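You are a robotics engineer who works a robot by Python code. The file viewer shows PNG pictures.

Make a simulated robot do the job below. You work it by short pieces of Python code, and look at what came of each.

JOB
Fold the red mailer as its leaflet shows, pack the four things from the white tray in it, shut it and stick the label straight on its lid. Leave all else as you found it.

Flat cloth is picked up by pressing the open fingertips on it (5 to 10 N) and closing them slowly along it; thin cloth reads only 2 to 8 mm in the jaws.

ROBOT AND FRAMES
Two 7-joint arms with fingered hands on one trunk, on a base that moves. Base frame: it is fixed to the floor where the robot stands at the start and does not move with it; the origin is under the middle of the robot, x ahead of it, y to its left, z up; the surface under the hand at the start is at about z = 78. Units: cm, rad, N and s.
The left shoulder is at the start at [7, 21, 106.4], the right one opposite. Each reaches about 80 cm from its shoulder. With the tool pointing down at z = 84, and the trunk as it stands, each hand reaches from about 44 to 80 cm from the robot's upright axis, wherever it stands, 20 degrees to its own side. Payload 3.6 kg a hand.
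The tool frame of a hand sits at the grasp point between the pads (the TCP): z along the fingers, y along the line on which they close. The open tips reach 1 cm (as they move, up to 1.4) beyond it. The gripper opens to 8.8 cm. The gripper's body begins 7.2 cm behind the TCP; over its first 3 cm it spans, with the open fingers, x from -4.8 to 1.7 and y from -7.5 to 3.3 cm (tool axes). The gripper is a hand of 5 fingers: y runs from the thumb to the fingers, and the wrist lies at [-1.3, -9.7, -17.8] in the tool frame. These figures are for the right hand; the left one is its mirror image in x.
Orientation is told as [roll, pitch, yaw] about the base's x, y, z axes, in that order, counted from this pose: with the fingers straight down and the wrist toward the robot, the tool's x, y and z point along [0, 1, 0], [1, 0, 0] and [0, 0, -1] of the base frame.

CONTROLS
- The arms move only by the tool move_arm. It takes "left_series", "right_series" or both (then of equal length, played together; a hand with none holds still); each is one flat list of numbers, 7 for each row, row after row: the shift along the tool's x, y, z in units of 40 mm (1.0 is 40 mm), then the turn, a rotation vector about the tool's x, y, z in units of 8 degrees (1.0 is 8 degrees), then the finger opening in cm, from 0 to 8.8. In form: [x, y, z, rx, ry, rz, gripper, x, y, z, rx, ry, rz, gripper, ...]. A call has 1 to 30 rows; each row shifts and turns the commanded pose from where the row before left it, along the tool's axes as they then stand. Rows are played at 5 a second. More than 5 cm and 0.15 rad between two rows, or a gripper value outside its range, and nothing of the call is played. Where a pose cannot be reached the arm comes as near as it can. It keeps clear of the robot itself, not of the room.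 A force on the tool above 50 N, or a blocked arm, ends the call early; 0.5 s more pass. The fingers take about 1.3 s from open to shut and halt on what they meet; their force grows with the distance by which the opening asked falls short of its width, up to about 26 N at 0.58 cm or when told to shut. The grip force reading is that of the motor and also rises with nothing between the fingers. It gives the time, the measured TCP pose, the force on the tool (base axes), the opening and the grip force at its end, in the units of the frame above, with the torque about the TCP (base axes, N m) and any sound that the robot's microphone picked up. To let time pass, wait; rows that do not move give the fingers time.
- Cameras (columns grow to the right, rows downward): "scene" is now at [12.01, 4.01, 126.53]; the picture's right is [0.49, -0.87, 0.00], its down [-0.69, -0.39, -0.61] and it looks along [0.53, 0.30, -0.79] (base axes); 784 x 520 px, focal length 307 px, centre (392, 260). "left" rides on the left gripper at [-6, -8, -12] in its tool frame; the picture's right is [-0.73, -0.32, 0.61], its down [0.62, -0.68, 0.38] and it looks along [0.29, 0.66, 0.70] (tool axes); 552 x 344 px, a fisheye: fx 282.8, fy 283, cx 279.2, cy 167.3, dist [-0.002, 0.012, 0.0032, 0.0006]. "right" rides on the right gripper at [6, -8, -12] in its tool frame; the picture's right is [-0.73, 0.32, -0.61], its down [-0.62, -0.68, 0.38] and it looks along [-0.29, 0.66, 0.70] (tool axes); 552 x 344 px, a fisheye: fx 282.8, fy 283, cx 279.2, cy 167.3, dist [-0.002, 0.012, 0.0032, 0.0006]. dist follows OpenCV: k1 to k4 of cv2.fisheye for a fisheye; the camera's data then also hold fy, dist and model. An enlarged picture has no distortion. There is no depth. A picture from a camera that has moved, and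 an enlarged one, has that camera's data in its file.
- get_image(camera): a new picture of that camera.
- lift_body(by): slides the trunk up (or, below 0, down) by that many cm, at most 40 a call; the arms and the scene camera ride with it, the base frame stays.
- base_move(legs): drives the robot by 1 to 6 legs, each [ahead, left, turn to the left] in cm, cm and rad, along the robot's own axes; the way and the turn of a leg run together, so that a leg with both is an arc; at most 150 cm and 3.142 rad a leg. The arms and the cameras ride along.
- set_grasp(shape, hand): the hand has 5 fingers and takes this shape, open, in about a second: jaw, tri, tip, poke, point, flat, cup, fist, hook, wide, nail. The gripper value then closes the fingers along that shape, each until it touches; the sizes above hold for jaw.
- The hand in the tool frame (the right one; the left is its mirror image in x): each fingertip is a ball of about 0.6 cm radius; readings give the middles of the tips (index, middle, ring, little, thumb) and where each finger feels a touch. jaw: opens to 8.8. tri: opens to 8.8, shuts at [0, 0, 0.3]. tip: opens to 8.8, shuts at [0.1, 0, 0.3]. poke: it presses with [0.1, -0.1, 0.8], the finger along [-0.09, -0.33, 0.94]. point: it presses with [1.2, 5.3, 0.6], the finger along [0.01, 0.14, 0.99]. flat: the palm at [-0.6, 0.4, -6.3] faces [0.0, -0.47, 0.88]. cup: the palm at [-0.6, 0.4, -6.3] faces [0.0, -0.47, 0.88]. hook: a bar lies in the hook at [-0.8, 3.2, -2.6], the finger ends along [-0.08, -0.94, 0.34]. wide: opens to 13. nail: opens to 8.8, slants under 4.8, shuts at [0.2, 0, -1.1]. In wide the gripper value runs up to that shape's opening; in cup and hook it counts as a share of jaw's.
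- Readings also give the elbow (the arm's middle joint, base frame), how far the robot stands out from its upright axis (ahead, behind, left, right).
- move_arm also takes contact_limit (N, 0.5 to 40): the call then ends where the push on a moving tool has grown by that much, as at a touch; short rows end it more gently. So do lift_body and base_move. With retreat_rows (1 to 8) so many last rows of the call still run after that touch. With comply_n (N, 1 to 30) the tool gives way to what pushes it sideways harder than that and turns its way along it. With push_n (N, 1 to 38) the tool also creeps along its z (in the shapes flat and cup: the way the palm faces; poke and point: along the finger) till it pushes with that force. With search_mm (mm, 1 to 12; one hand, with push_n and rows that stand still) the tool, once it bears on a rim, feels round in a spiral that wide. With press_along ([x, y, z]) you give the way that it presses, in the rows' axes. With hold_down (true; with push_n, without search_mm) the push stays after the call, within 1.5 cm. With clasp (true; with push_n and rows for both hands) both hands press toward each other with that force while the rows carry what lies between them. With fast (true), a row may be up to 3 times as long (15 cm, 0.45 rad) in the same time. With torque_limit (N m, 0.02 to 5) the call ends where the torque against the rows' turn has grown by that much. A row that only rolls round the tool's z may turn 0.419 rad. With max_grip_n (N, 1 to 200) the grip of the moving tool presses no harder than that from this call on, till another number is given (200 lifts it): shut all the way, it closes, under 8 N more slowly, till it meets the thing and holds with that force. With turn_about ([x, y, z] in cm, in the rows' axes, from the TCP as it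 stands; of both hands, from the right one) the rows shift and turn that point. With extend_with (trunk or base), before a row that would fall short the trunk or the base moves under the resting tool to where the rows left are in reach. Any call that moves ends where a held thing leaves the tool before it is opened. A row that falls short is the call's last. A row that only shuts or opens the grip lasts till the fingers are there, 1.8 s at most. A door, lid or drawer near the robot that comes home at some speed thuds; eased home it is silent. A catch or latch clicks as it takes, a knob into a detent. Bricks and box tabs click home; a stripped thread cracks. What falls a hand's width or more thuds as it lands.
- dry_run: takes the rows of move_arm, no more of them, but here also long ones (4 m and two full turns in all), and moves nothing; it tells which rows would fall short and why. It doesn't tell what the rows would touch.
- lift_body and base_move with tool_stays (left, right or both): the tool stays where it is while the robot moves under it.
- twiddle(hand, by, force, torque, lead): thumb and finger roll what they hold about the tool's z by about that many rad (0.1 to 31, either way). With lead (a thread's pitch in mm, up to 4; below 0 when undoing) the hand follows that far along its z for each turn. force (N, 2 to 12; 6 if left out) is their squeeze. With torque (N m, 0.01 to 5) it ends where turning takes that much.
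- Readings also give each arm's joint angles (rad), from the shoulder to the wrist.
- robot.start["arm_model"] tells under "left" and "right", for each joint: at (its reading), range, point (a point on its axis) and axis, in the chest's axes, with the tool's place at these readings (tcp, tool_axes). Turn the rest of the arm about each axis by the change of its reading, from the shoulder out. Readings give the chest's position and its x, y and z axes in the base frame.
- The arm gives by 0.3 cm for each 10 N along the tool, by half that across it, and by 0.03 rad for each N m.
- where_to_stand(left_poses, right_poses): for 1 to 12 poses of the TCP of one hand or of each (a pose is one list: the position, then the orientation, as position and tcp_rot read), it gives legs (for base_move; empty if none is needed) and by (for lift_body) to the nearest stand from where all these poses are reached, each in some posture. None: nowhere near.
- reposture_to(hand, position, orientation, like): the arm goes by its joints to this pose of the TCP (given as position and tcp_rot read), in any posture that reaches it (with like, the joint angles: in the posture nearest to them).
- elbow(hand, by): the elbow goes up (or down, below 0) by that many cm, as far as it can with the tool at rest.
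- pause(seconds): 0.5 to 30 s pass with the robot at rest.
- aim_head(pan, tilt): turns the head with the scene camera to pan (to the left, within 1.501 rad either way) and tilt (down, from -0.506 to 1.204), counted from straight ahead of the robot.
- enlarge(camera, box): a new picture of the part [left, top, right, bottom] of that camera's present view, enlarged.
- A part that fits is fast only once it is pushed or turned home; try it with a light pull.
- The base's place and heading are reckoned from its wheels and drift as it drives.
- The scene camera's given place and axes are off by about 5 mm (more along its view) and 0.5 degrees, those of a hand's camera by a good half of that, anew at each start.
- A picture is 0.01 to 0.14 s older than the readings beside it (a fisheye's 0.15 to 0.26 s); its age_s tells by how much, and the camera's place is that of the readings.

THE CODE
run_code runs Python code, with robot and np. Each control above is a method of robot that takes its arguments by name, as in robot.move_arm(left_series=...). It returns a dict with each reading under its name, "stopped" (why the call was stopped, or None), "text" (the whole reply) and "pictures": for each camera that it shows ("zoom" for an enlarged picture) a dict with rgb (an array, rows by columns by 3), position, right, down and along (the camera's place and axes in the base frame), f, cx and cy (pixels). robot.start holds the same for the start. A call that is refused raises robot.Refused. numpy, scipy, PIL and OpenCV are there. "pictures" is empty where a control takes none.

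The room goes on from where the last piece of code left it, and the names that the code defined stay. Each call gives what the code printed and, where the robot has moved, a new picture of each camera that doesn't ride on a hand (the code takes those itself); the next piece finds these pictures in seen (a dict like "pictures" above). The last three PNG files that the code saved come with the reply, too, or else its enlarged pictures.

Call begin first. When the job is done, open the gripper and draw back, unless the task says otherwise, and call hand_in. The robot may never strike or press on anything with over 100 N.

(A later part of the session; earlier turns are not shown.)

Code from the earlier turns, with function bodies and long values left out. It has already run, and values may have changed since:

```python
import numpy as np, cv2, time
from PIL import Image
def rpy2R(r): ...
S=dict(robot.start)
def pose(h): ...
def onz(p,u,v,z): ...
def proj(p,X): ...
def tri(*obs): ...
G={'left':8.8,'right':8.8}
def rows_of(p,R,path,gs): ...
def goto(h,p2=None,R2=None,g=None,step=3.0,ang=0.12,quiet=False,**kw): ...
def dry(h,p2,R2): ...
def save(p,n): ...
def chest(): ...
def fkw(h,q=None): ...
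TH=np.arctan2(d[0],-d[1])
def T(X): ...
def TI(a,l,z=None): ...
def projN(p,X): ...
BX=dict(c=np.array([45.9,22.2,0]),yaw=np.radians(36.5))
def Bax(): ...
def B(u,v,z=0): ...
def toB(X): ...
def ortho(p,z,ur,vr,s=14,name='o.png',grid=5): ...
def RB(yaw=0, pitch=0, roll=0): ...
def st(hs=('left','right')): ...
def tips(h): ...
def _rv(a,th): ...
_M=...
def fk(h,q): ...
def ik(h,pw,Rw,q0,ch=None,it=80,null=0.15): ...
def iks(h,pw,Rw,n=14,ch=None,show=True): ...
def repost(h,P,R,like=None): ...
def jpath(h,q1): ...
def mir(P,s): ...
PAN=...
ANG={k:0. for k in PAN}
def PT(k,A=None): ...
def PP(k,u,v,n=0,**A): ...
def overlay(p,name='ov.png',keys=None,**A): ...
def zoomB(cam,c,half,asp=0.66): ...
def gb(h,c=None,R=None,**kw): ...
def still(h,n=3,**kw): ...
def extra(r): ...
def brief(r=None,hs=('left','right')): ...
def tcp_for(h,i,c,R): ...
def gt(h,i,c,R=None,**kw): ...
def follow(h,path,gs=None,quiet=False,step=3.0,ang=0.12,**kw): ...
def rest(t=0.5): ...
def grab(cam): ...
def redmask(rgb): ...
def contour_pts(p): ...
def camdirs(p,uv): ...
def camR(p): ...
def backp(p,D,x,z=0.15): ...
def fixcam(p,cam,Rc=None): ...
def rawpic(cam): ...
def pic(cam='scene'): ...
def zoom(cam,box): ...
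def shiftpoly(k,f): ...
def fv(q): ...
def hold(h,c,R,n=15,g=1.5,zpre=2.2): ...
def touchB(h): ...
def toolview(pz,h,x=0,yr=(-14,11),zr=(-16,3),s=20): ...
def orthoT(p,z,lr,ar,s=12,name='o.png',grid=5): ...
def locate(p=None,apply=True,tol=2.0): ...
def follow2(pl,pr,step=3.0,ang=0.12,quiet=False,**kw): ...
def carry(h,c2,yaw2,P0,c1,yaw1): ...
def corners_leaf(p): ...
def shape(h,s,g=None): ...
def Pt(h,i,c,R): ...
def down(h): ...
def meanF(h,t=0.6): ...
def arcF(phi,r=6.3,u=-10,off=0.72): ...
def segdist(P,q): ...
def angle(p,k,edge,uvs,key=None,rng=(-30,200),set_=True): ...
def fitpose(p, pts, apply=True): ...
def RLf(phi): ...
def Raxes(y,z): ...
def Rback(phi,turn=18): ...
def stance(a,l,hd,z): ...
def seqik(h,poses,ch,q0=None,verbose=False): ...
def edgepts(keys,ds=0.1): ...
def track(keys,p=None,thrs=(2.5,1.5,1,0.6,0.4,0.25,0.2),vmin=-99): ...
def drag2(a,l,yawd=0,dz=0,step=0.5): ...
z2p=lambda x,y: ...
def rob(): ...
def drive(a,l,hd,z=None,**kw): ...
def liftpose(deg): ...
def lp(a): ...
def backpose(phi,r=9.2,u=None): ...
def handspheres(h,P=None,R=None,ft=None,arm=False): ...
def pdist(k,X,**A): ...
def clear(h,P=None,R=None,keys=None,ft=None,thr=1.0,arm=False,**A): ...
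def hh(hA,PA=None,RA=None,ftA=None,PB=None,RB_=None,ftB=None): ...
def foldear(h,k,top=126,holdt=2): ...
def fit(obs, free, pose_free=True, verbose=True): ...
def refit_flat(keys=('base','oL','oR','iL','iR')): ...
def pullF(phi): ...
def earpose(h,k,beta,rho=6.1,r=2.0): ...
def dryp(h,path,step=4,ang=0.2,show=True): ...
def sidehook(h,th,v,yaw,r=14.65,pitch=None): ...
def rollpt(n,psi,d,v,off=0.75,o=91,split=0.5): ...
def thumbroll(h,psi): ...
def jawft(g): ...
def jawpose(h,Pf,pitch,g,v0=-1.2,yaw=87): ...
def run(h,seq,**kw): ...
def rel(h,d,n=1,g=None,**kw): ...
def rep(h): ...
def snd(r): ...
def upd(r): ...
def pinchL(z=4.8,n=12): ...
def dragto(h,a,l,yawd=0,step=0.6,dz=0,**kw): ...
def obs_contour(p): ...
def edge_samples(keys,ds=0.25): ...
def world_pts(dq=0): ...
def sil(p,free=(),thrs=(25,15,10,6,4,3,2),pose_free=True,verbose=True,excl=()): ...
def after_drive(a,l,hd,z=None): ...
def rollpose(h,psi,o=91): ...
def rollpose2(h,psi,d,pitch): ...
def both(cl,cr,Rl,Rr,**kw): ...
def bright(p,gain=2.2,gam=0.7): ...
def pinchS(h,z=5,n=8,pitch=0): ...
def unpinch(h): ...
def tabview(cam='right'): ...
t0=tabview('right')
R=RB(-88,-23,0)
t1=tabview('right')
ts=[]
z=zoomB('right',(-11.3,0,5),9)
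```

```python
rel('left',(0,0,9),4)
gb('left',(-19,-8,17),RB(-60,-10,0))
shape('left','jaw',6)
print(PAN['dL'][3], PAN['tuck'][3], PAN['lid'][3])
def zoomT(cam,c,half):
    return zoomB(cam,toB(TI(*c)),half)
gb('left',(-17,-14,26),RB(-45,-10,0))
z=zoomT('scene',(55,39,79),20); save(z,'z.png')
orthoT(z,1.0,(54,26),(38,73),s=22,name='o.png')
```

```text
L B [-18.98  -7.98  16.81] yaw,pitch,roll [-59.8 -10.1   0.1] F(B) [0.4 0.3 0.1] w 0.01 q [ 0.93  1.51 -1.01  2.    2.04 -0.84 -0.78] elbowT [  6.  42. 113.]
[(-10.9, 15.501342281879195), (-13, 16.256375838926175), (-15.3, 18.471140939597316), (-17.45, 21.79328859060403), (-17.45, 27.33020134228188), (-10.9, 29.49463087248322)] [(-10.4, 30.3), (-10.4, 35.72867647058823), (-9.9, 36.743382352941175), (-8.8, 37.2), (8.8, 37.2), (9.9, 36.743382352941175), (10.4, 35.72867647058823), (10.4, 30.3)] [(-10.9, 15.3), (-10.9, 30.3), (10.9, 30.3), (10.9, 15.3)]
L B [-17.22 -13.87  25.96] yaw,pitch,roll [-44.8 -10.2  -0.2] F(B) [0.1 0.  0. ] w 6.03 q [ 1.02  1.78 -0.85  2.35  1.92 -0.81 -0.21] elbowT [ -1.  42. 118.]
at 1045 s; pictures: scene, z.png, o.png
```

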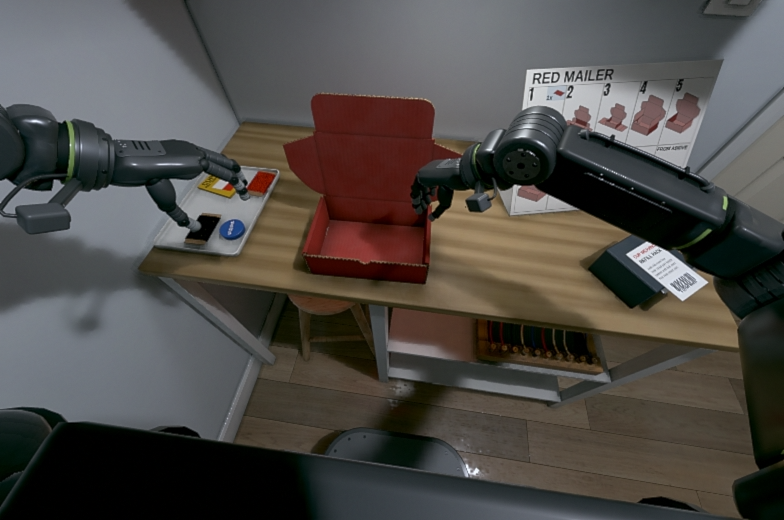

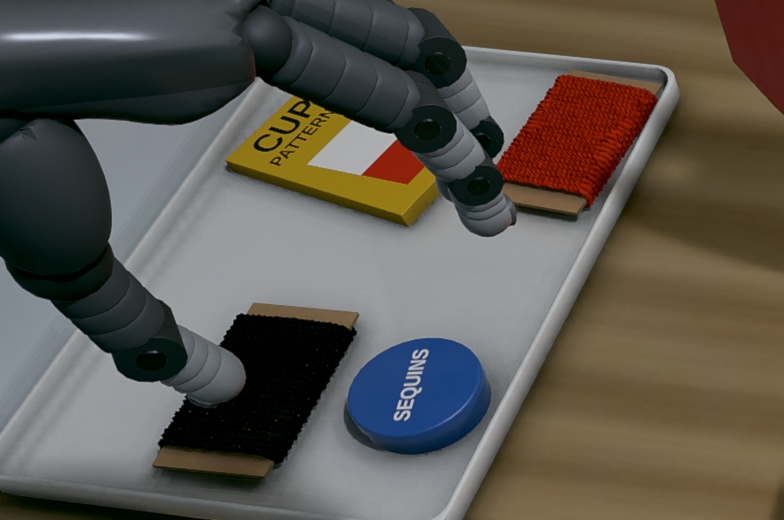

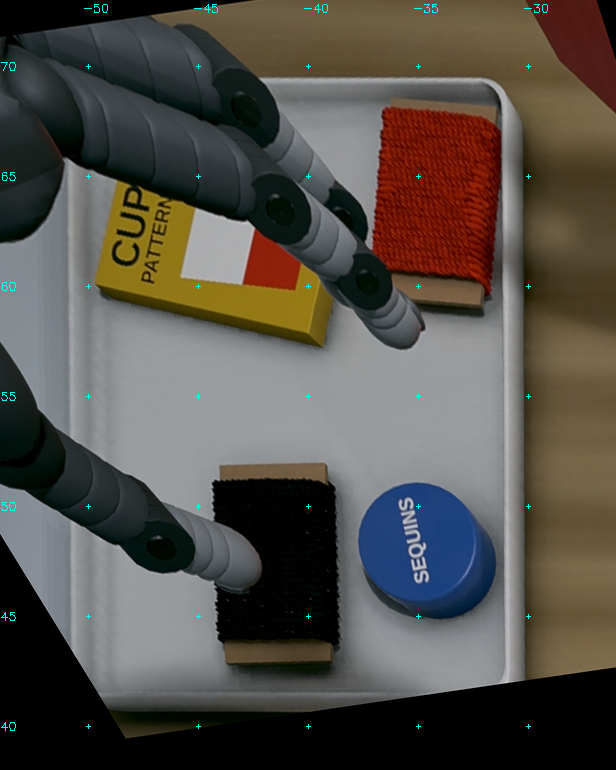

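```python
def RT(yaw=0,pitch=0,roll=0): return rpy2R([np.radians(roll),np.radians(pitch),TH+np.radians(yaw)])
q0=np.array(S['left_joint angles'])
for nm,P,R in [('tin',TI(47.7,34.8,92),RT(0)),('tin',TI(47.7,34.8,80),RT(0)),('tin20',TI(47.7,34.8,80),RT(20)),('blk',TI(47.5,41.7,79),RT(90)),('blk',TI(47.5,41.7,79),RT(0)),('red',TI(64,34.3,79),RT(90)),('red',TI(64,34.3,79),RT(0)),('book',TI(62,44,79),RT(-15))]:
    q,e,m,el=ik('left',P,R,q0); print(nm,q,round(e,2),round(m,2),T(el).round())
```

```text
tin [ 0.95  1.37 -0.99  1.7   1.24 -0.95  0.35] 0.0 0.47 [  9.  41. 110.]
tin [ 0.73  1.26 -1.04  1.57  1.09 -0.68  0.39] 0.0 0.73 [ 10.  40. 106.]
tin20 [ 0.78  1.24 -1.1   1.65  0.76 -0.87  0.98] 0.0 0.55 [ 11.  40. 106.]
blk [ 1.4   0.98 -1.88  1.26  0.98 -1.35  2.06] 0.0 0.06 [ 20.  36. 110.]
blk [ 0.72  1.26 -1.02  1.33  1.39 -0.61  0.01] 0.0 0.8 [ 10.  40. 106.]
red [-1.15  2.57  0.41  0.98  1.72 -0.96  2.1 ] 27.74 0.0 [ 27.  28. 122.]
red [ 1.18  0.46 -0.82  0.2   1.25 -0.74 -0.5 ] 0.03 0.16 [ 29.  24. 105.]
book [ 1.05  0.71 -0.75  0.45  1.46 -0.9  -0.86] 5.84 0.41 [ 24.  31. 104.]
at 1045 s; pictures: none, as the robot has not moved
```

```python
path=[(TI(42,28,98),RT(-15)),(TI(50,35,93),RT(0))]
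if dryp('left',path): follow('left',path,gs=[7,7],contact_limit=10)
pL=pic('left'); save(pL,'pL.png')
zL=zoomT('left',(55,39,79),19); save(bright(zL,1.2),'zL.png')
zS=zoomT('scene',(55,39,79),20); save(zS,'zS.png')
```

```text
7 every row is in reach
L B [-32.91   3.33  15.03] yaw,pitch,roll [-2.1  0.2 -0.1] F(B) [ 0.1  0.5 -0.2] w 7.0 q [ 0.91  1.29 -0.87  1.64  1.22 -1.02  0.3 ] elbowT [ 11.  41. 109.]
at 1056 s; pictures: scene, pL.png, zL.png, zS.png
```

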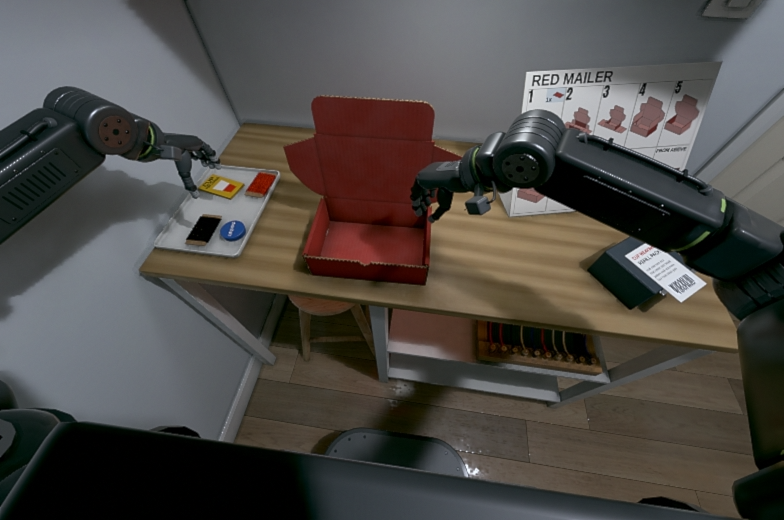

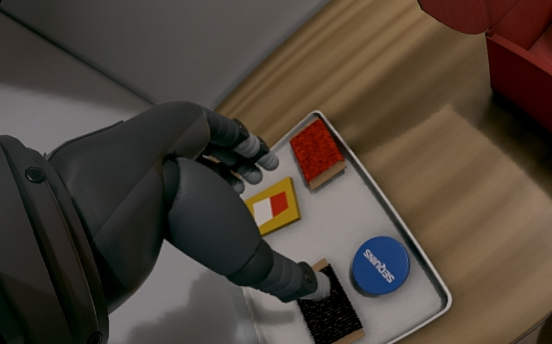

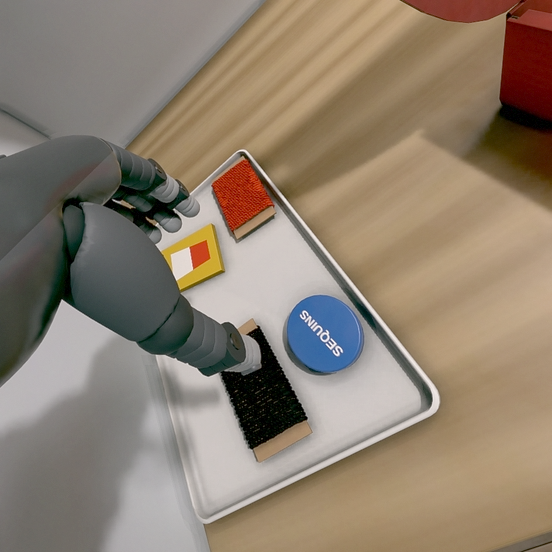

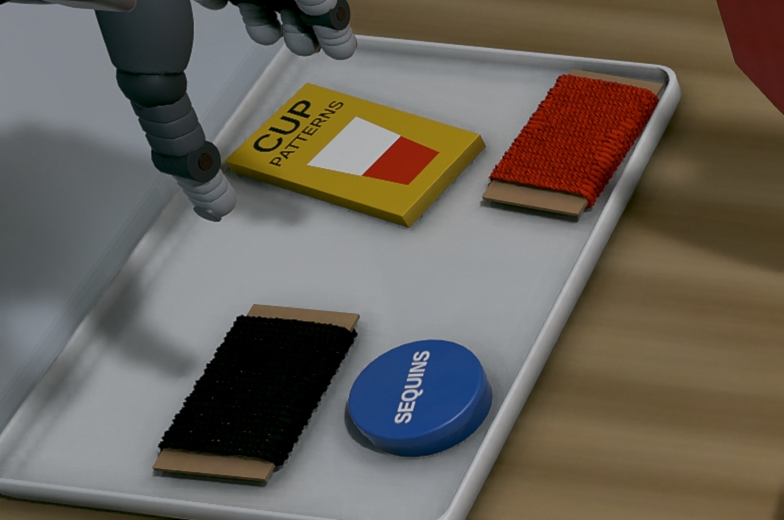

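```python
zL1=zoomT('left',(47.5,38,79),8); save(bright(zL1,1.2),'zL1.png')
zL2=zoomT('left',(63,38,79),9); save(bright(zL2,1.2),'zL2.png')
a=orthoT(zS,1.2,(53,28),(40,72),s=20,name=None); b=orthoT(zL,1.2,(53,28),(40,72),s=20,name=None)
Image.fromarray(np.hstack([a,b])).save('o.png')
```

```text
at 1056 s; pictures: zL1.png, zL2.png, o.png
```

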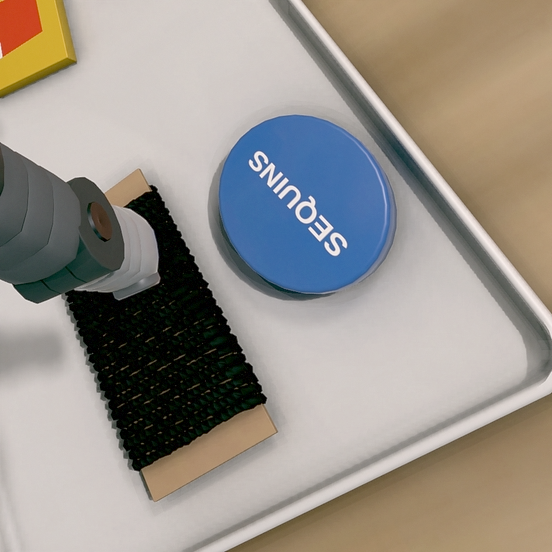

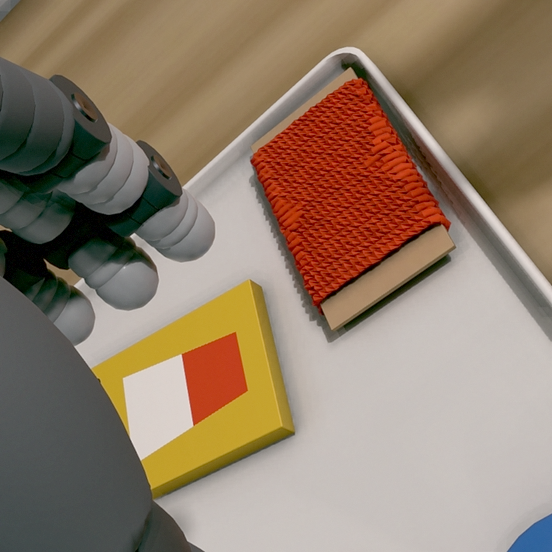

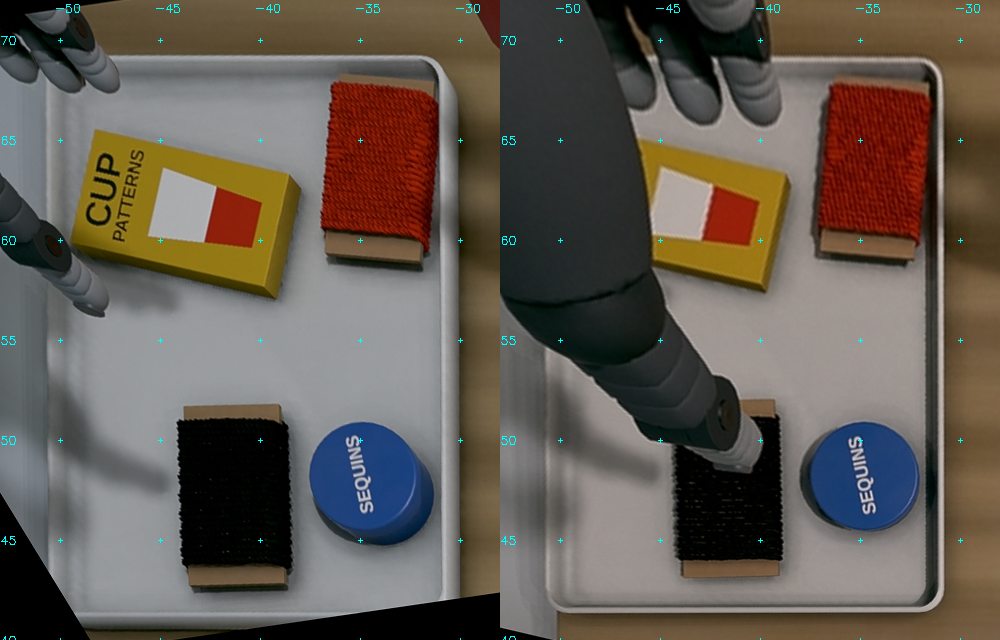

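```python
def tr(n,*o):
    X,e=tri(*o); print(n,T(X).round(2),e); return T(X)
tr('blk near-left',(zS,153,467),(zL1,153,502))
tr('blk near-right',(zS,266,479),(zL1,278,432))
tr('blk far-right',(zS,359,314),(zL1,138,168))
tr('red near-left',(zS,483,197),(zL2,333,330))
tr('red near-right',(zS,579,213),(zL2,455,246))
tr('red far-right',(zS,663,84),(zL2,351,67))
tr('book far-right top',(zS,480,134),(zL2,249,279))
tr('book near-right top',(zS,404,215),(zL2,283,427))
tr('book near-right bot',(zS,409,226),(zL2,295,433))
tr('book logo',(zS,408,185),(zL2,248,391))
tr('tin S',(zS,403,420),(zL1,338,247))
tr('tin S2',(zS,422,355),(zL1,256,161))
tr('tray corner',(zS,672,72),(zL2,350,50))
for z in (79.9,80.2): 
    print([T(onz(zL1,u,v,z)).round(1) for u,v in [(219,195),(295,115),(390,210),(310,293)]])
print([T(onz(zS,u,v,79.3)).round(1) for u,v in [(226,160),(307,83),(480,134),(404,215)]])
```

```text
blk near-left [43.21 44.23 78.56] [0.04, 0.04]
blk near-right [43.29 39.31 78.58] [0.0, 0.0]
blk far-right [52.35 39.61 78.58] [0.02, 0.02]
red near-left [59.86 37.13 78.71] [0.01, 0.01]
red near-right [59.46 32.37 78.72] [0.04, 0.04]
red far-right [68.34 31.6  78.81] [0.04, 0.04]
book far-right top [63.71 38.87 78.86] [0.0, 0.0]
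book near-right top [58.13 40.16 78.79] [0.05, 0.05]
book near-right bot [58.02 40.11 78.23] [0.03, 0.03]
book logo [59.96 40.72 78.89] [0.01, 0.01]
tin S [46.49 34.54 79.34] [0.02, 0.02]
tin S2 [49.92 35.29 79.34] [0.0, 0.0]
tray corner [68.83 31.23 79.1 ] [0.11, 0.11]
[array([49.5, 36.9, 79.9]), array([50.3, 33.2, 79.9]), array([46.5, 32.5, 79.9]), array([45.7, 35.9, 79.9])]
[array([49.4, 36.8, 80.2]), array([50.2, 33.2, 80.2]), array([46.5, 32.5, 80.2]), array([45.7, 35.8, 80.2])]
[array([59.9, 49.4, 79.3]), array([65.5, 48.2, 79.3]), array([63.3, 38.5, 79.3]), array([57.7, 39.7, 79.3])]
at 1056 s; pictures: none, as the robot has not moved
```

```python
import itertools,time
t0=time.time()
sets={'book':[(TI(55,38,93),RT(0)),(TI(61.7,43.3,79),RT(-13))],
      'blk':[(TI(48,38,93),RT(45)),(TI(47.8,41.9,79),RT(92))],
      'red':[(TI(55,36,93),RT(45)),(TI(63,35,79),RT(85))],
      'put':[(B(-15,-3,14),RB(0)),(B(-5,0,1.5),RB(0)),(B(5,0,1.5),RB(0))]}
for a,l,hd,z in itertools.product((5,),(-10,-4,2),(0,20,40),(112,)):
    ch=stance(a,l,hd,z); out=[]
    for k,ps in sets.items():
        E,w,em=seqik('left',ps,ch,q0=[0.9,1.29,-0.87,1.64,1.22,-1.0,0.3]); out.append('%s e%.1f m%.2f el%.0f'%(k,E,w,em))
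    print(a,l,hd,z,out)
print(time.time()-t0, rob(), S['stands out'], _M['left']['rg'].round(2).tolist())
```

```text
5 -10 0 112 ['book e0.0 m0.48 el41', 'blk e0.0 m0.14 el42', 'red e0.0 m0.05 el41', 'put e0.6 m0.00 el41']
5 -10 20 112 ['book e1.7 m0.20 el40', 'blk e0.0 m0.06 el41', 'red e0.2 m0.16 el39', 'put e0.0 m0.13 el40']
5 -10 40 112 ['book e9.7 m0.10 el34', 'blk e0.0 m0.08 el37', 'red e8.9 m0.05 el32', 'put e0.0 m0.22 el37']
5 -4 0 112 ['book e0.0 m0.41 el47', 'blk e0.0 m0.11 el44', 'red e0.0 m0.00 el46', 'put e2.4 m0.00 el45']
5 -4 20 112 ['book e0.0 m0.35 el46', 'blk e0.0 m0.03 el46', 'red e0.0 m0.07 el43', 'put e0.0 m0.13 el43']
5 -4 40 112 ['book e6.2 m0.17 el40', 'blk e0.0 m0.06 el42', 'red e7.6 m0.00 el37', 'put e0.0 m0.07 el40']
5 2 0 112 ['book e0.0 m0.32 el53', 'blk e0.5 m0.00 el52', 'red e0.0 m0.01 el49', 'put e1.5 m0.00 el46']
5 2 20 112 ['book e0.0 m0.34 el51', 'blk e0.0 m0.02 el50', 'red e0.0 m0.02 el46', 'put e0.0 m0.12 el44']
5 2 40 112 ['book e3.2 m0.21 el46', 'blk e0.0 m0.03 el45', 'red e8.4 m0.00 el41', 'put e6.6 m0.00 el42']
1.6911420822143555 [ -4.54  -9.34   1.3  114.65] [61.5, 26.7, 56.5, 43.8] [[-1.15, 2.97], [-0.4, 2.57], [-2.57, 2.57], [0.03, 2.51], [-2.86, 2.86], [-1.41, 1.41], [-3.0, 3.0]]
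at 1056 s; pictures: none, as the robot has not moved
```

```python
shape('left','tri',7.4)
print(S['left_fingertips'])
goto('left',TI(48.0,34.6,83.5),RT(0))
z=zoomT('left',(48,35,80),8); save(bright(z,1.2),'z.png')
z2=zoomT('scene',(48,36,81),10); save(bright(z2,1.2),'z2.png')
print([T(B(*t)).round(1) for t in tips('left')])
```

```text
[[-0.7, 4.29, 0.25], [0.73, 4.32, 0.33], [2.13, -0.59, -4.68], [3.04, -0.71, -5.2], [-0.07, -4.39, 0.28]]
L B [-32.47   1.46   5.53] yaw,pitch,roll [-1.6 -0.2 -0.1] F(B) [0.  0.5 0.1] w 7.51 q [ 0.76  1.3  -0.99  1.64  1.1  -0.76  0.42] elbowT [ 10.  41. 108.]
[array([52.2, 33.8, 83.3]), array([52.3, 35.3, 83.2]), array([47.3, 36.6, 88.2]), array([47.2, 37.5, 88.7]), array([43.6, 34.4, 83.2])]
at 1060 s; pictures: scene, z.png, z2.png
```

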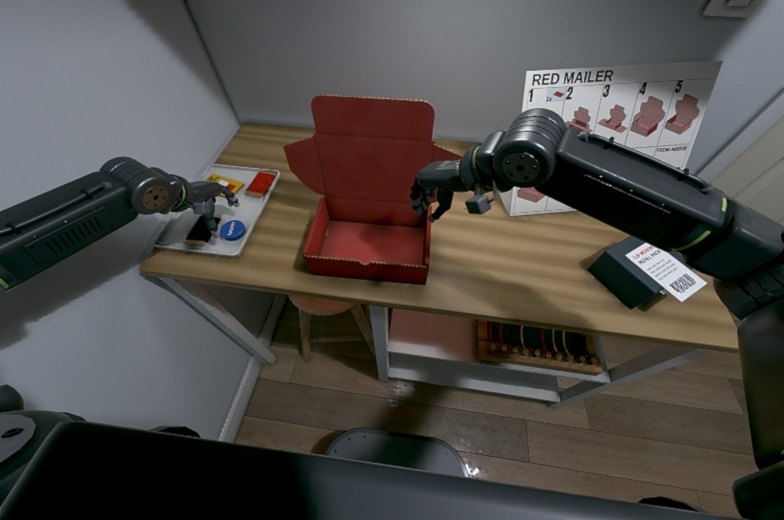

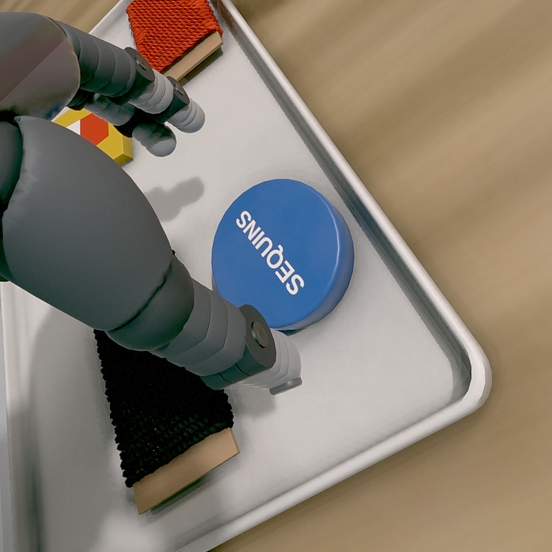

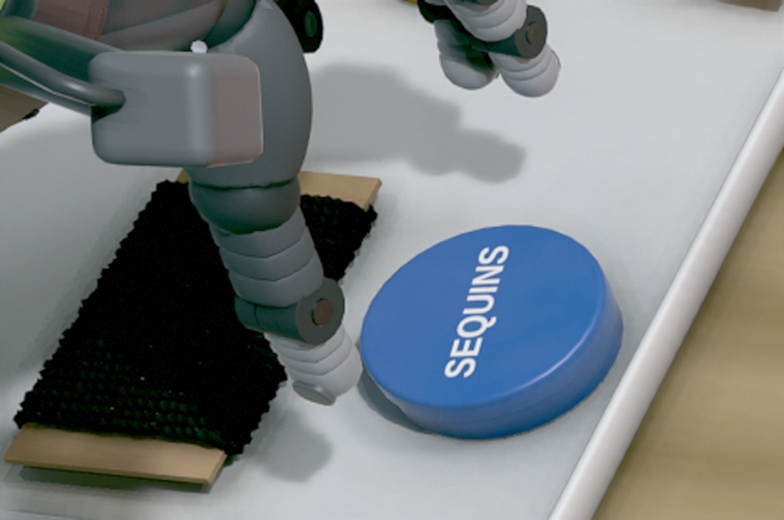

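```python
tr('S',(z,295,284),(z2,459,368)); tr('S2',(z,243,220),(z2,495,254))
for zz in (79.4,79.8):
    pts=np.array([T(onz(z,u,v,zz))[:2] for u,v in [(212,250),(270,180),(337,250),(280,325),(232,198),(318,200),(322,303)]])
    A=np.c_[2*pts,np.ones(len(pts))]; s=np.linalg.lstsq(A,(pts**2).sum(1),rcond=None)[0]; print(zz,s[:2].round(2),np.sqrt(s[2]+s[0]**2+s[1]**2).round(2))
goto('left',TI(48.1,34.85,80.6),RT(0),quiet=True)
goto('left',TI(48.1,34.85,78.6),step=0.2,contact_limit=2.5)
print(T(pose('left')[0]).round(2),[T(B(*t)).round(1) for t in tips('left')])
z=zoomT('left',(48,35,80),8); save(bright(z,1.2),'z.png')
```

```text
S [46.34 34.31 79.69] [0.07, 0.07]
S2 [49.57 34.96 79.73] [0.01, 0.01]
79.4 [48.16 34.7 ] 2.67
79.8 [47.95 34.54] 2.6
    left_touch : [None, [0.91, 4.35, 1.05], None, None, None]
   STOP: stopped in row 9 (left hand): the force on the tool changed by as much as was asked; the commanded pose now lies on the row's line, as far along as th
L B [-32.69   1.7    1.44] yaw,pitch,roll [-2.2  0.   0.3] F(B) [0.  0.3 0.9] w 7.49 q [ 0.71  1.23 -1.01  1.55  1.07 -0.68  0.39] elbowT [ 11.  40. 106.]
[48.17 34.73 79.44] [array([52.5, 34. , 79.2]), array([52.5, 35.4, 79.1]), array([47.6, 36.8, 84.1]), array([47.5, 37.7, 84.7]), array([43.8, 34.7, 79.2])]
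at 1063 s; pictures: scene, z.png
```

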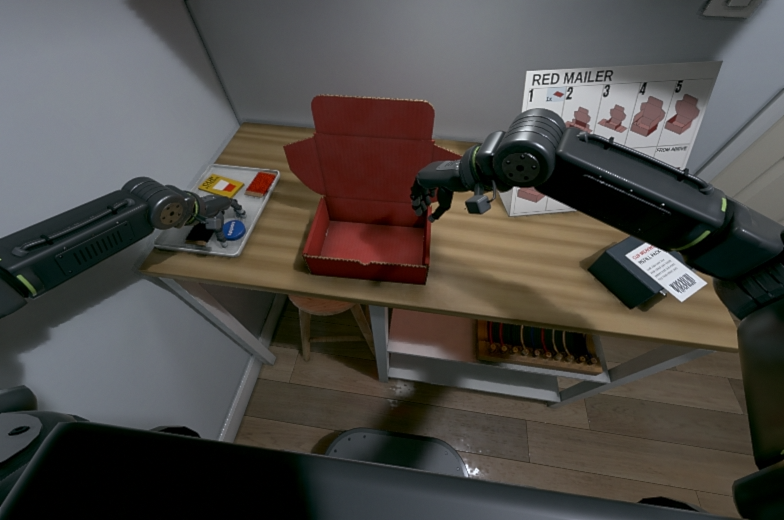

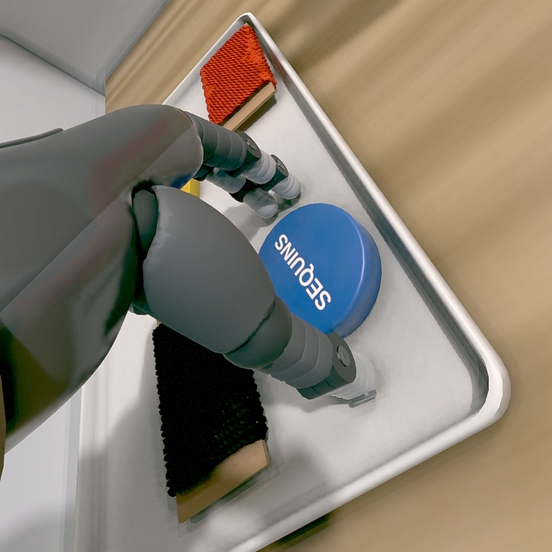

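```python
goto('left',TI(48.05,34.65,79.52),quiet=True)
G['left']=0
r=still('left',7,max_grip_n=12); brief(r,('left',)); print(S['left_finger_force'],S['left_fingertips'])
rel('left',(0,0,3),4)
print(S['left_width'],S['left_finger_force'])
z=zoomT('left',(48,35,82),8); save(bright(z,1.2),'z.png')
z2=zoomT('scene',(48,36,81),10); save(bright(z2,1.2),'z2.png')
```

```text
left_mean force : [-0.16, -0.01, 0.0]
    left_touch : [[-0.66, 2.35, 0.34], [0.58, 2.36, 0.29], None, None, [-0.03, -2.77, 0.18]]
    right_mean force : [0.0, 0.13, 0.08]
L B [-32.7    1.73   1.45] yaw,pitch,roll [-2.2  0.1  0.3] F(B) [-0.2  0.3  0. ] w 4.63 q [ 0.71  1.24 -1.01  1.56  1.07 -0.68  0.39] elbowT [ 10.  40. 106.]
12.0 [[-0.8, 2.78, 0.27], [0.75, 2.69, 0.24], [2.13, -0.48, -5.47], [3.01, -0.55, -5.92], [-0.02, -3.26, 0.28]]
4.63 12.4
at 1068 s; pictures: scene, z.png, z2.png
```

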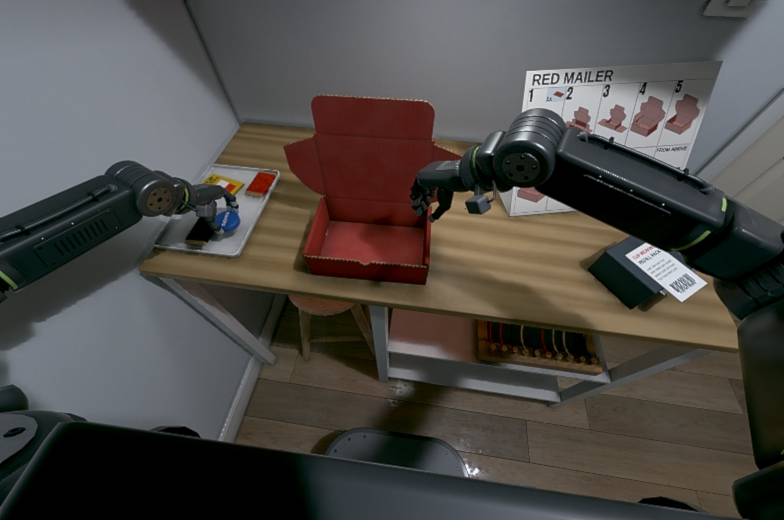

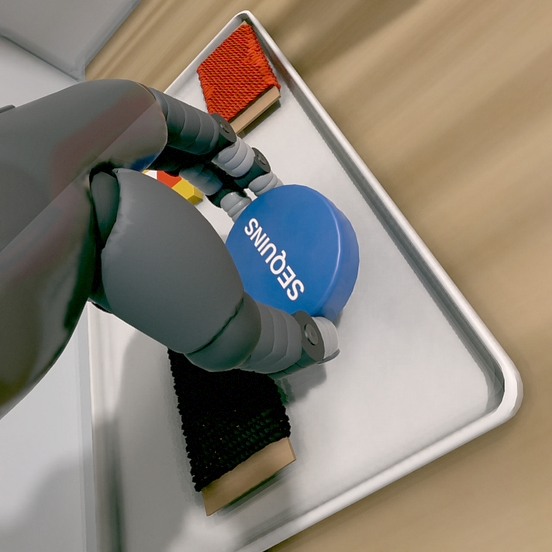

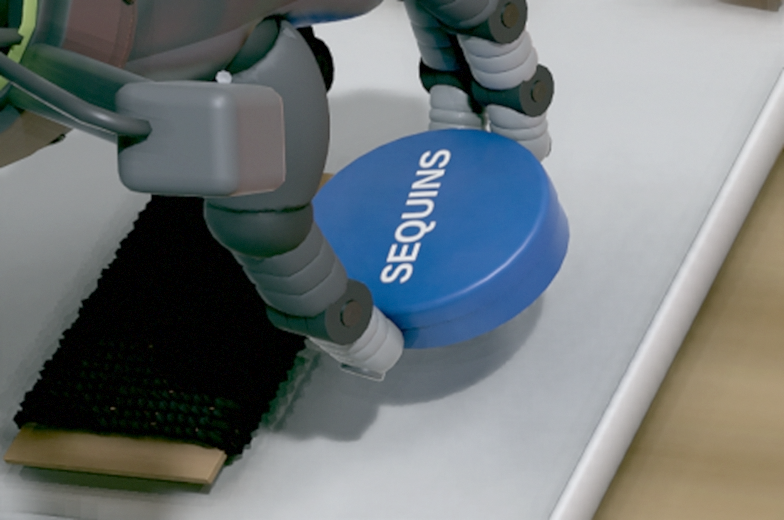

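```python
gb('right',(27,-6,18),RB(45,-5,0))
rel('left',(0,0,8),4)
path=[(B(-18,-1,12.5),RB(0)),(B(6.8,0.3,12.5),RB(0))]
print(dryp('left',path+[(B(6.8,0.3,1.2),RB(0))]))
for P,R in path+[(B(6.8,0.3,1.2),RB(0))]: print(clear('left',P,R,thr=1.5))
follow('left',path,step=2.5)
print(S['left_width'])
pz=zoomB('scene',(0,2,10),38); sil(pz,['K']); overlay(pz,'ov.png')
```

```text
left_touch : [[-0.69, 2.47, 0.32], [0.62, 2.36, 0.32], None, None, [-0.09, -2.81, 0.23]]
R B [27.1  -6.04 17.99] yaw,pitch,roll [45.  -5.   0.3] F(B) [ 1.  -0.5  0.2] w 1.23 q [ 1.22  1.17 -1.22  2.18  1.33 -0.95  0.22] elbowT [ 17. -57. 110.]
14 every row is in reach
True
{}
{}
{'f0:base': 1.0, 'f0:table': 1.1, 'tip0:base': 0.1, 'tip0:table': 0.3, 'f1:base': 1.0, 'f1:table': 1.2, 'tip1:base': 0.2, 'tip1:table': 0.3, 'th:base': 1.3, 'th:table': 1.5, 'tip4:base': 0.1, 'tip4:table': 0.3}
    left_touch : [[-0.51, 2.54, 0.31], [0.61, 2.45, 0.35], None, None, [-0.03, -2.74, 0.25]]
L B [ 6.46  0.55 12.34] yaw,pitch,roll [ 0.   0.1 -0.2] F(B) [ 0.1  0.6 -0.1] w 4.62 q [ 1.46  0.5  -1.64  1.88  0.79 -1.4   1.49] elbowT [ 30.  24. 111.]
4.62
sil n 373 rms 1.0 T [48.4  1.9] yaw 2.1 {'K': 89.3}
at 1076 s; pictures: scene, ov.png
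```

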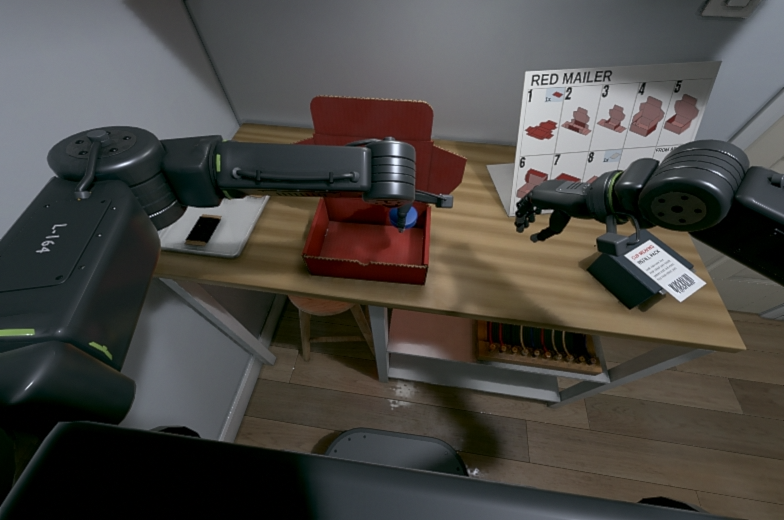

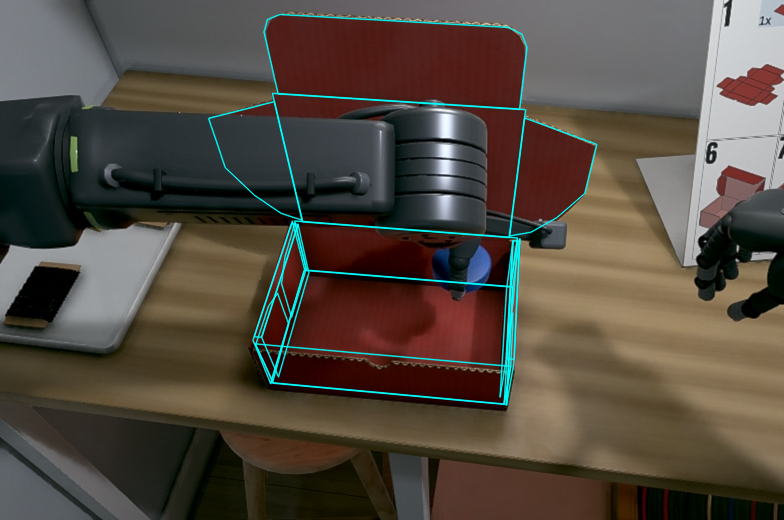

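```python
BX['c']=TI(47.52,2.01); BX['yaw']=TH+np.radians(1.8); ANG['K']=87.5
R=RB(-22)
print(clear('left',B(6.6,0.8,1.2),R,thr=1.5))
gb('left',(6.6,0.8,10),R,quiet=True)
gb('left',(6.6,0.8,2.5),R,contact_limit=4,step=1.0)
gb('left',(6.6,0.8,0.6),R,step=0.2,contact_limit=2.5)
z=zoomB('left',(6.6,0.8,1),9); save(bright(z,1.5),'z.png')
```

```text
{'f0:base': 1.0, 'f0:table': 1.1, 'tip0:base': 0.1, 'tip0:table': 0.3, 'f1:base': 1.0, 'f1:table': 1.2, 'tip1:base': 0.1, 'tip1:table': 0.3, 'th:base': 1.3, 'th:table': 1.5, 'tip4:base': 0.1, 'tip4:table': 0.3}
    left_touch : [[-0.6, 2.39, 0.34], [0.59, 2.42, 0.34], None, None, [0.0, -2.91, 0.14]]
L B [6.64 0.65 2.64] yaw,pitch,roll [-22.    0.    0.2] F(B) [0.2 0.1 0.5] w 4.62 q [ 1.33  0.54 -1.78  1.76  0.66 -0.96  1.2 ] elbowT [ 29.  25. 107.]
    left_touch : [[-0.54, 2.36, 0.38], [0.55, 2.36, 0.31], None, None, [-0.05, -2.72, 0.19]]
   STOP: stopped in row 10 (left hand): the force on the tool changed by as much as was asked; the commanded pose now lies on the row's line, as far along as t
L B [6.6  0.79 1.22] yaw,pitch,roll [-22.1  -0.2  -0.3] F(B) [-0.6  0.1 -0.2] w 4.58 q [ 1.29  0.53 -1.78  1.74  0.64 -0.93  1.2 ] elbowT [ 28.  26. 107.]
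at 1083 s; pictures: scene, z.png
```

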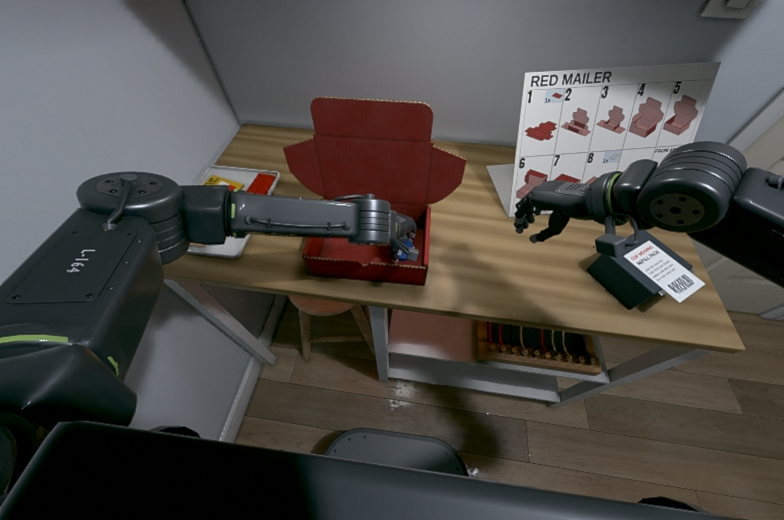

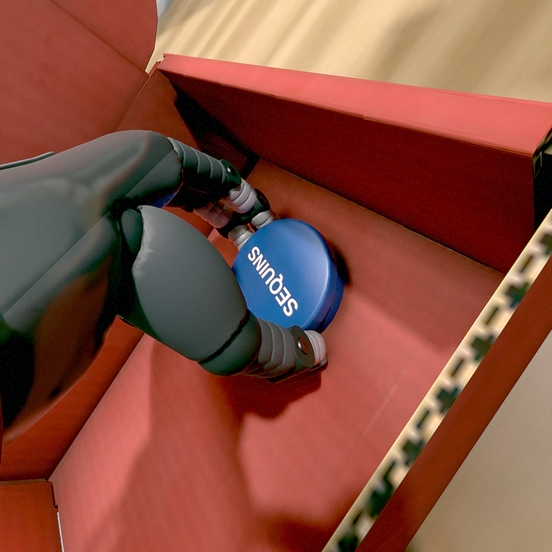

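```python
G['left']=6.3; still('left',4)
rel('left',(0,0,11),5)
follow('left',[(B(-18,-3,14),RB(-10)),(TI(45,34,93),RT(0))])
gb('right',(33,-14,20),RB(35,-5,0))
shape('left','jaw',7.6)
after_drive(4.5,-10,8,112)
for hd in (5,10,15):
  for z in (106,112,118):
    ch=stance(4.5,-10,hd,z); out=[]
    for k,ps in sets.items():
        E,w,em=seqik('left',ps,ch,q0=[0.9,1.29,-0.87,1.64,1.22,-1.0,0.3]); out.append('%s e%.1f m%.2f el%.0f'%(k,E,w,em))
    print(hd,z,out)
```

```text
L B [-32.4   -1.4   15.23] yaw,pitch,roll [-2.   0.1  0.1] F(B) [-0.2  0.3  0.4] w 6.46 q [ 1.5   1.49 -1.6   1.84  1.28 -0.87  0.44] elbowT [  7.  42. 114.]
R B [ 32.94 -13.96  19.93] yaw,pitch,roll [35.  -4.9  0.1] F(B) [-0.3  0.8 -0.6] w 1.23 q [ 1.24  1.56 -1.22  2.48  1.34 -0.89  0.38] elbowT [  7. -61. 114.]
left [-36.89   2.4   12.89] {} elbow [ 10.  42. 112.] wristT [ 39.  38. 109.]
right [29.24 -2.53 17.7 ] {} elbow [ 21. -60. 112.] wristT [ 38. -35. 113.]
5 106 ['book e0.0 m0.26 el41', 'blk e0.0 m0.00 el42', 'red e0.0 m0.04 el40', 'put e0.0 m0.07 el41']
5 112 ['book e0.0 m0.39 el41', 'blk e0.0 m0.01 el42', 'red e0.0 m0.08 el40', 'put e0.0 m0.07 el41']
5 118 ['book e0.0 m0.39 el41', 'blk e0.0 m0.06 el42', 'red e0.0 m0.12 el40', 'put e0.0 m0.05 el41']
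10 106 ['book e0.0 m0.27 el41', 'blk e0.0 m0.01 el42', 'red e0.0 m0.04 el40', 'put e0.0 m0.14 el41']
10 112 ['book e0.0 m0.37 el41', 'blk e0.0 m0.02 el42', 'red e0.0 m0.09 el40', 'put e0.0 m0.13 el41']
10 118 ['book e1.4 m0.07 el41', 'blk e0.0 m0.08 el42', 'red e0.0 m0.17 el40', 'put e0.0 m0.10 el41']
15 106 ['book e0.0 m0.29 el41', 'blk e0.0 m0.00 el42', 'red e0.0 m0.04 el39', 'put e0.0 m0.16 el41']
15 112 ['book e0.4 m0.19 el41', 'blk e0.0 m0.04 el42', 'red e0.0 m0.10 el39', 'put e0.0 m0.17 el41']
15 118 ['book e2.5 m0.19 el40', 'blk e0.0 m0.09 el42', 'red e0.8 m0.19 el39', 'put e0.0 m0.08 el40']
at 1094 s; pictures: scene
```

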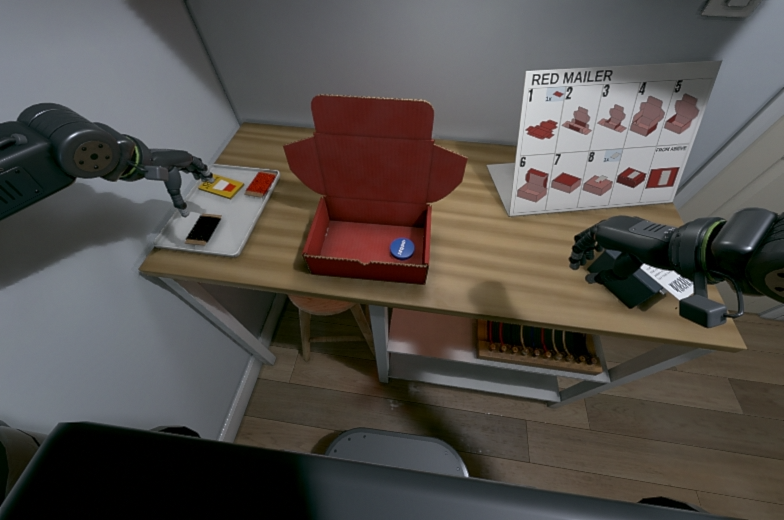

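```python
goto('left',TI(43,30,94),RT(0),quiet=True)
drive(4.5,-10,8,114,contact_limit=10)
r=upd(robot.aim_head(pan=0.35,tilt=1.0))
print(st())
pz=zoomB('scene',(0,2,10),38); sil(pz,['K']); overlay(pz,'ov.png')
zS=zoomT('scene',(55,39,79),20); save(zS,'zS.png')
```

```text
robot [  4.17 -10.03   8.01 114.26]
L B [-32.63   0.19  16.28] yaw,pitch,roll [5.3 0.  0.1] F(B) [ 0.1 -0.   0.8] w 7.49 q [ 1.5   1.51 -1.58  2.02  1.17 -0.96  0.63] elbowT [  9.  42. 114.]
R B [29.38 -2.79 19.85] yaw,pitch,roll [41.8 -4.9  0. ] F(B) [-0.   0.2  0.5] w 1.23 q [ 1.24  1.56 -1.22  2.48  1.34 -0.89  0.38] elbowT [ 22. -60. 114.]
None
sil n 400 rms 0.8 T [47.42  1.84] yaw 2.4 {'K': 87.5}
at 1099 s; pictures: scene, ov.png, zS.png
```

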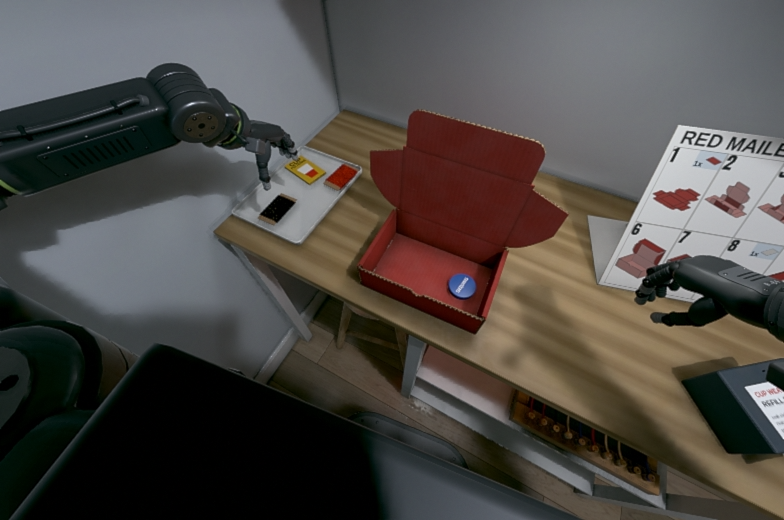

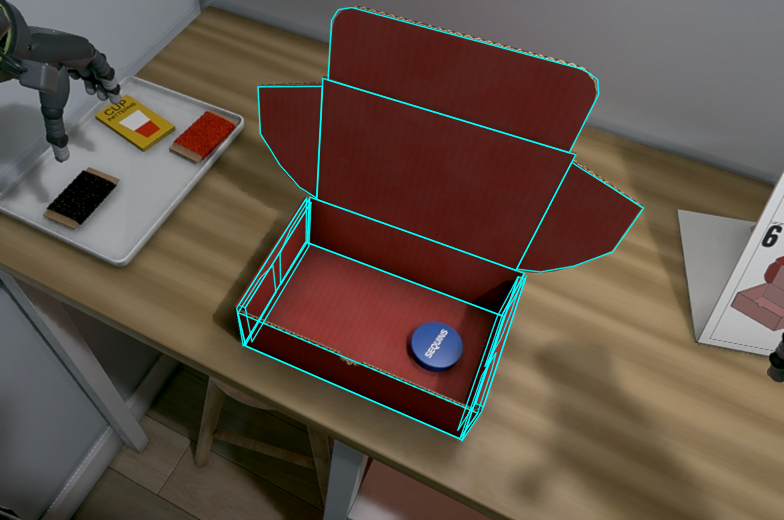

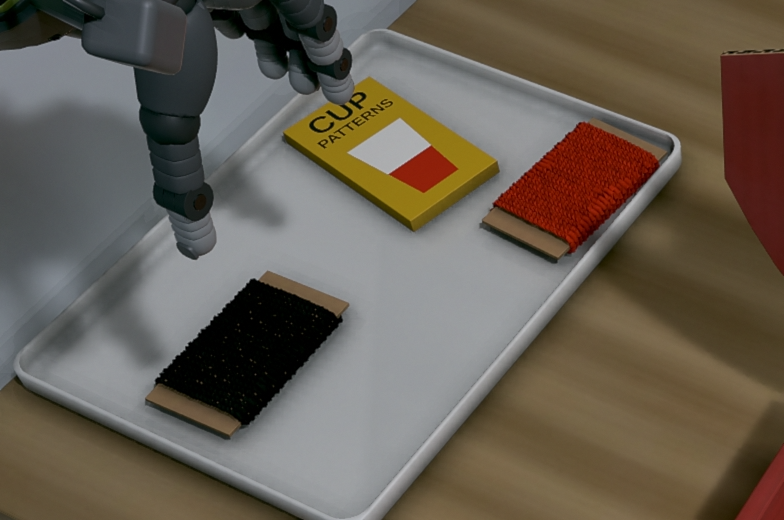

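```python
bk=np.array([T(onz(zS,u,v,79.2))[:2] for u,v in [(283,132),(370,77),(498,162),(413,219)]]); print(bk.round(2),bk.mean(0))
ps=pic('scene'); print([T(onz(ps,u,v,0)).round(1) for u,v in [(266,383),(300,335)]])
zw=zoom('scene',[200,60,400,200]); save(bright(zw,1.6),'zw.png')
R=RT(-12)
path=[(TI(56,38,90),RT(-5)),(TI(61.2,42.3,84),R)]
print(dryp('left',path+[(TI(61.2,42.3,79.4),R)]))
follow('left',path,gs=[7.8,7.8],contact_limit=4)
print('wrist',T(pose('left')[0]+pose('left')[1]@[1.3,-9.7,-17.8]))
z=zoomT('left',(61.5,43,80),9); save(bright(z,1.2),'z.png')
z2=zoomT('scene',(58,43,86),17); save(bright(z2,1.2),'z2.png')
```

```text
[[59.84 49.62]
 [65.45 48.33]
 [63.15 38.57]
 [57.77 39.9 ]] [61.55 44.11]
[array([15.1, 52.3,  0. ]), array([38.1, 52.4,  0. ])]
8 every row is in reach
True
L B [-39.76  15.42   5.83] yaw,pitch,roll [-14.5   0.3  -0.2] F(B) [-1.1  0.  -0.1] w 7.64 q [ 1.25  0.93 -1.45  0.88  1.86 -0.77 -0.58] elbowT [ 25.  37. 109.]
wrist [ 52.02  45.57 101.67]
at 1108 s; pictures: scene, zw.png, z.png, z2.png
```

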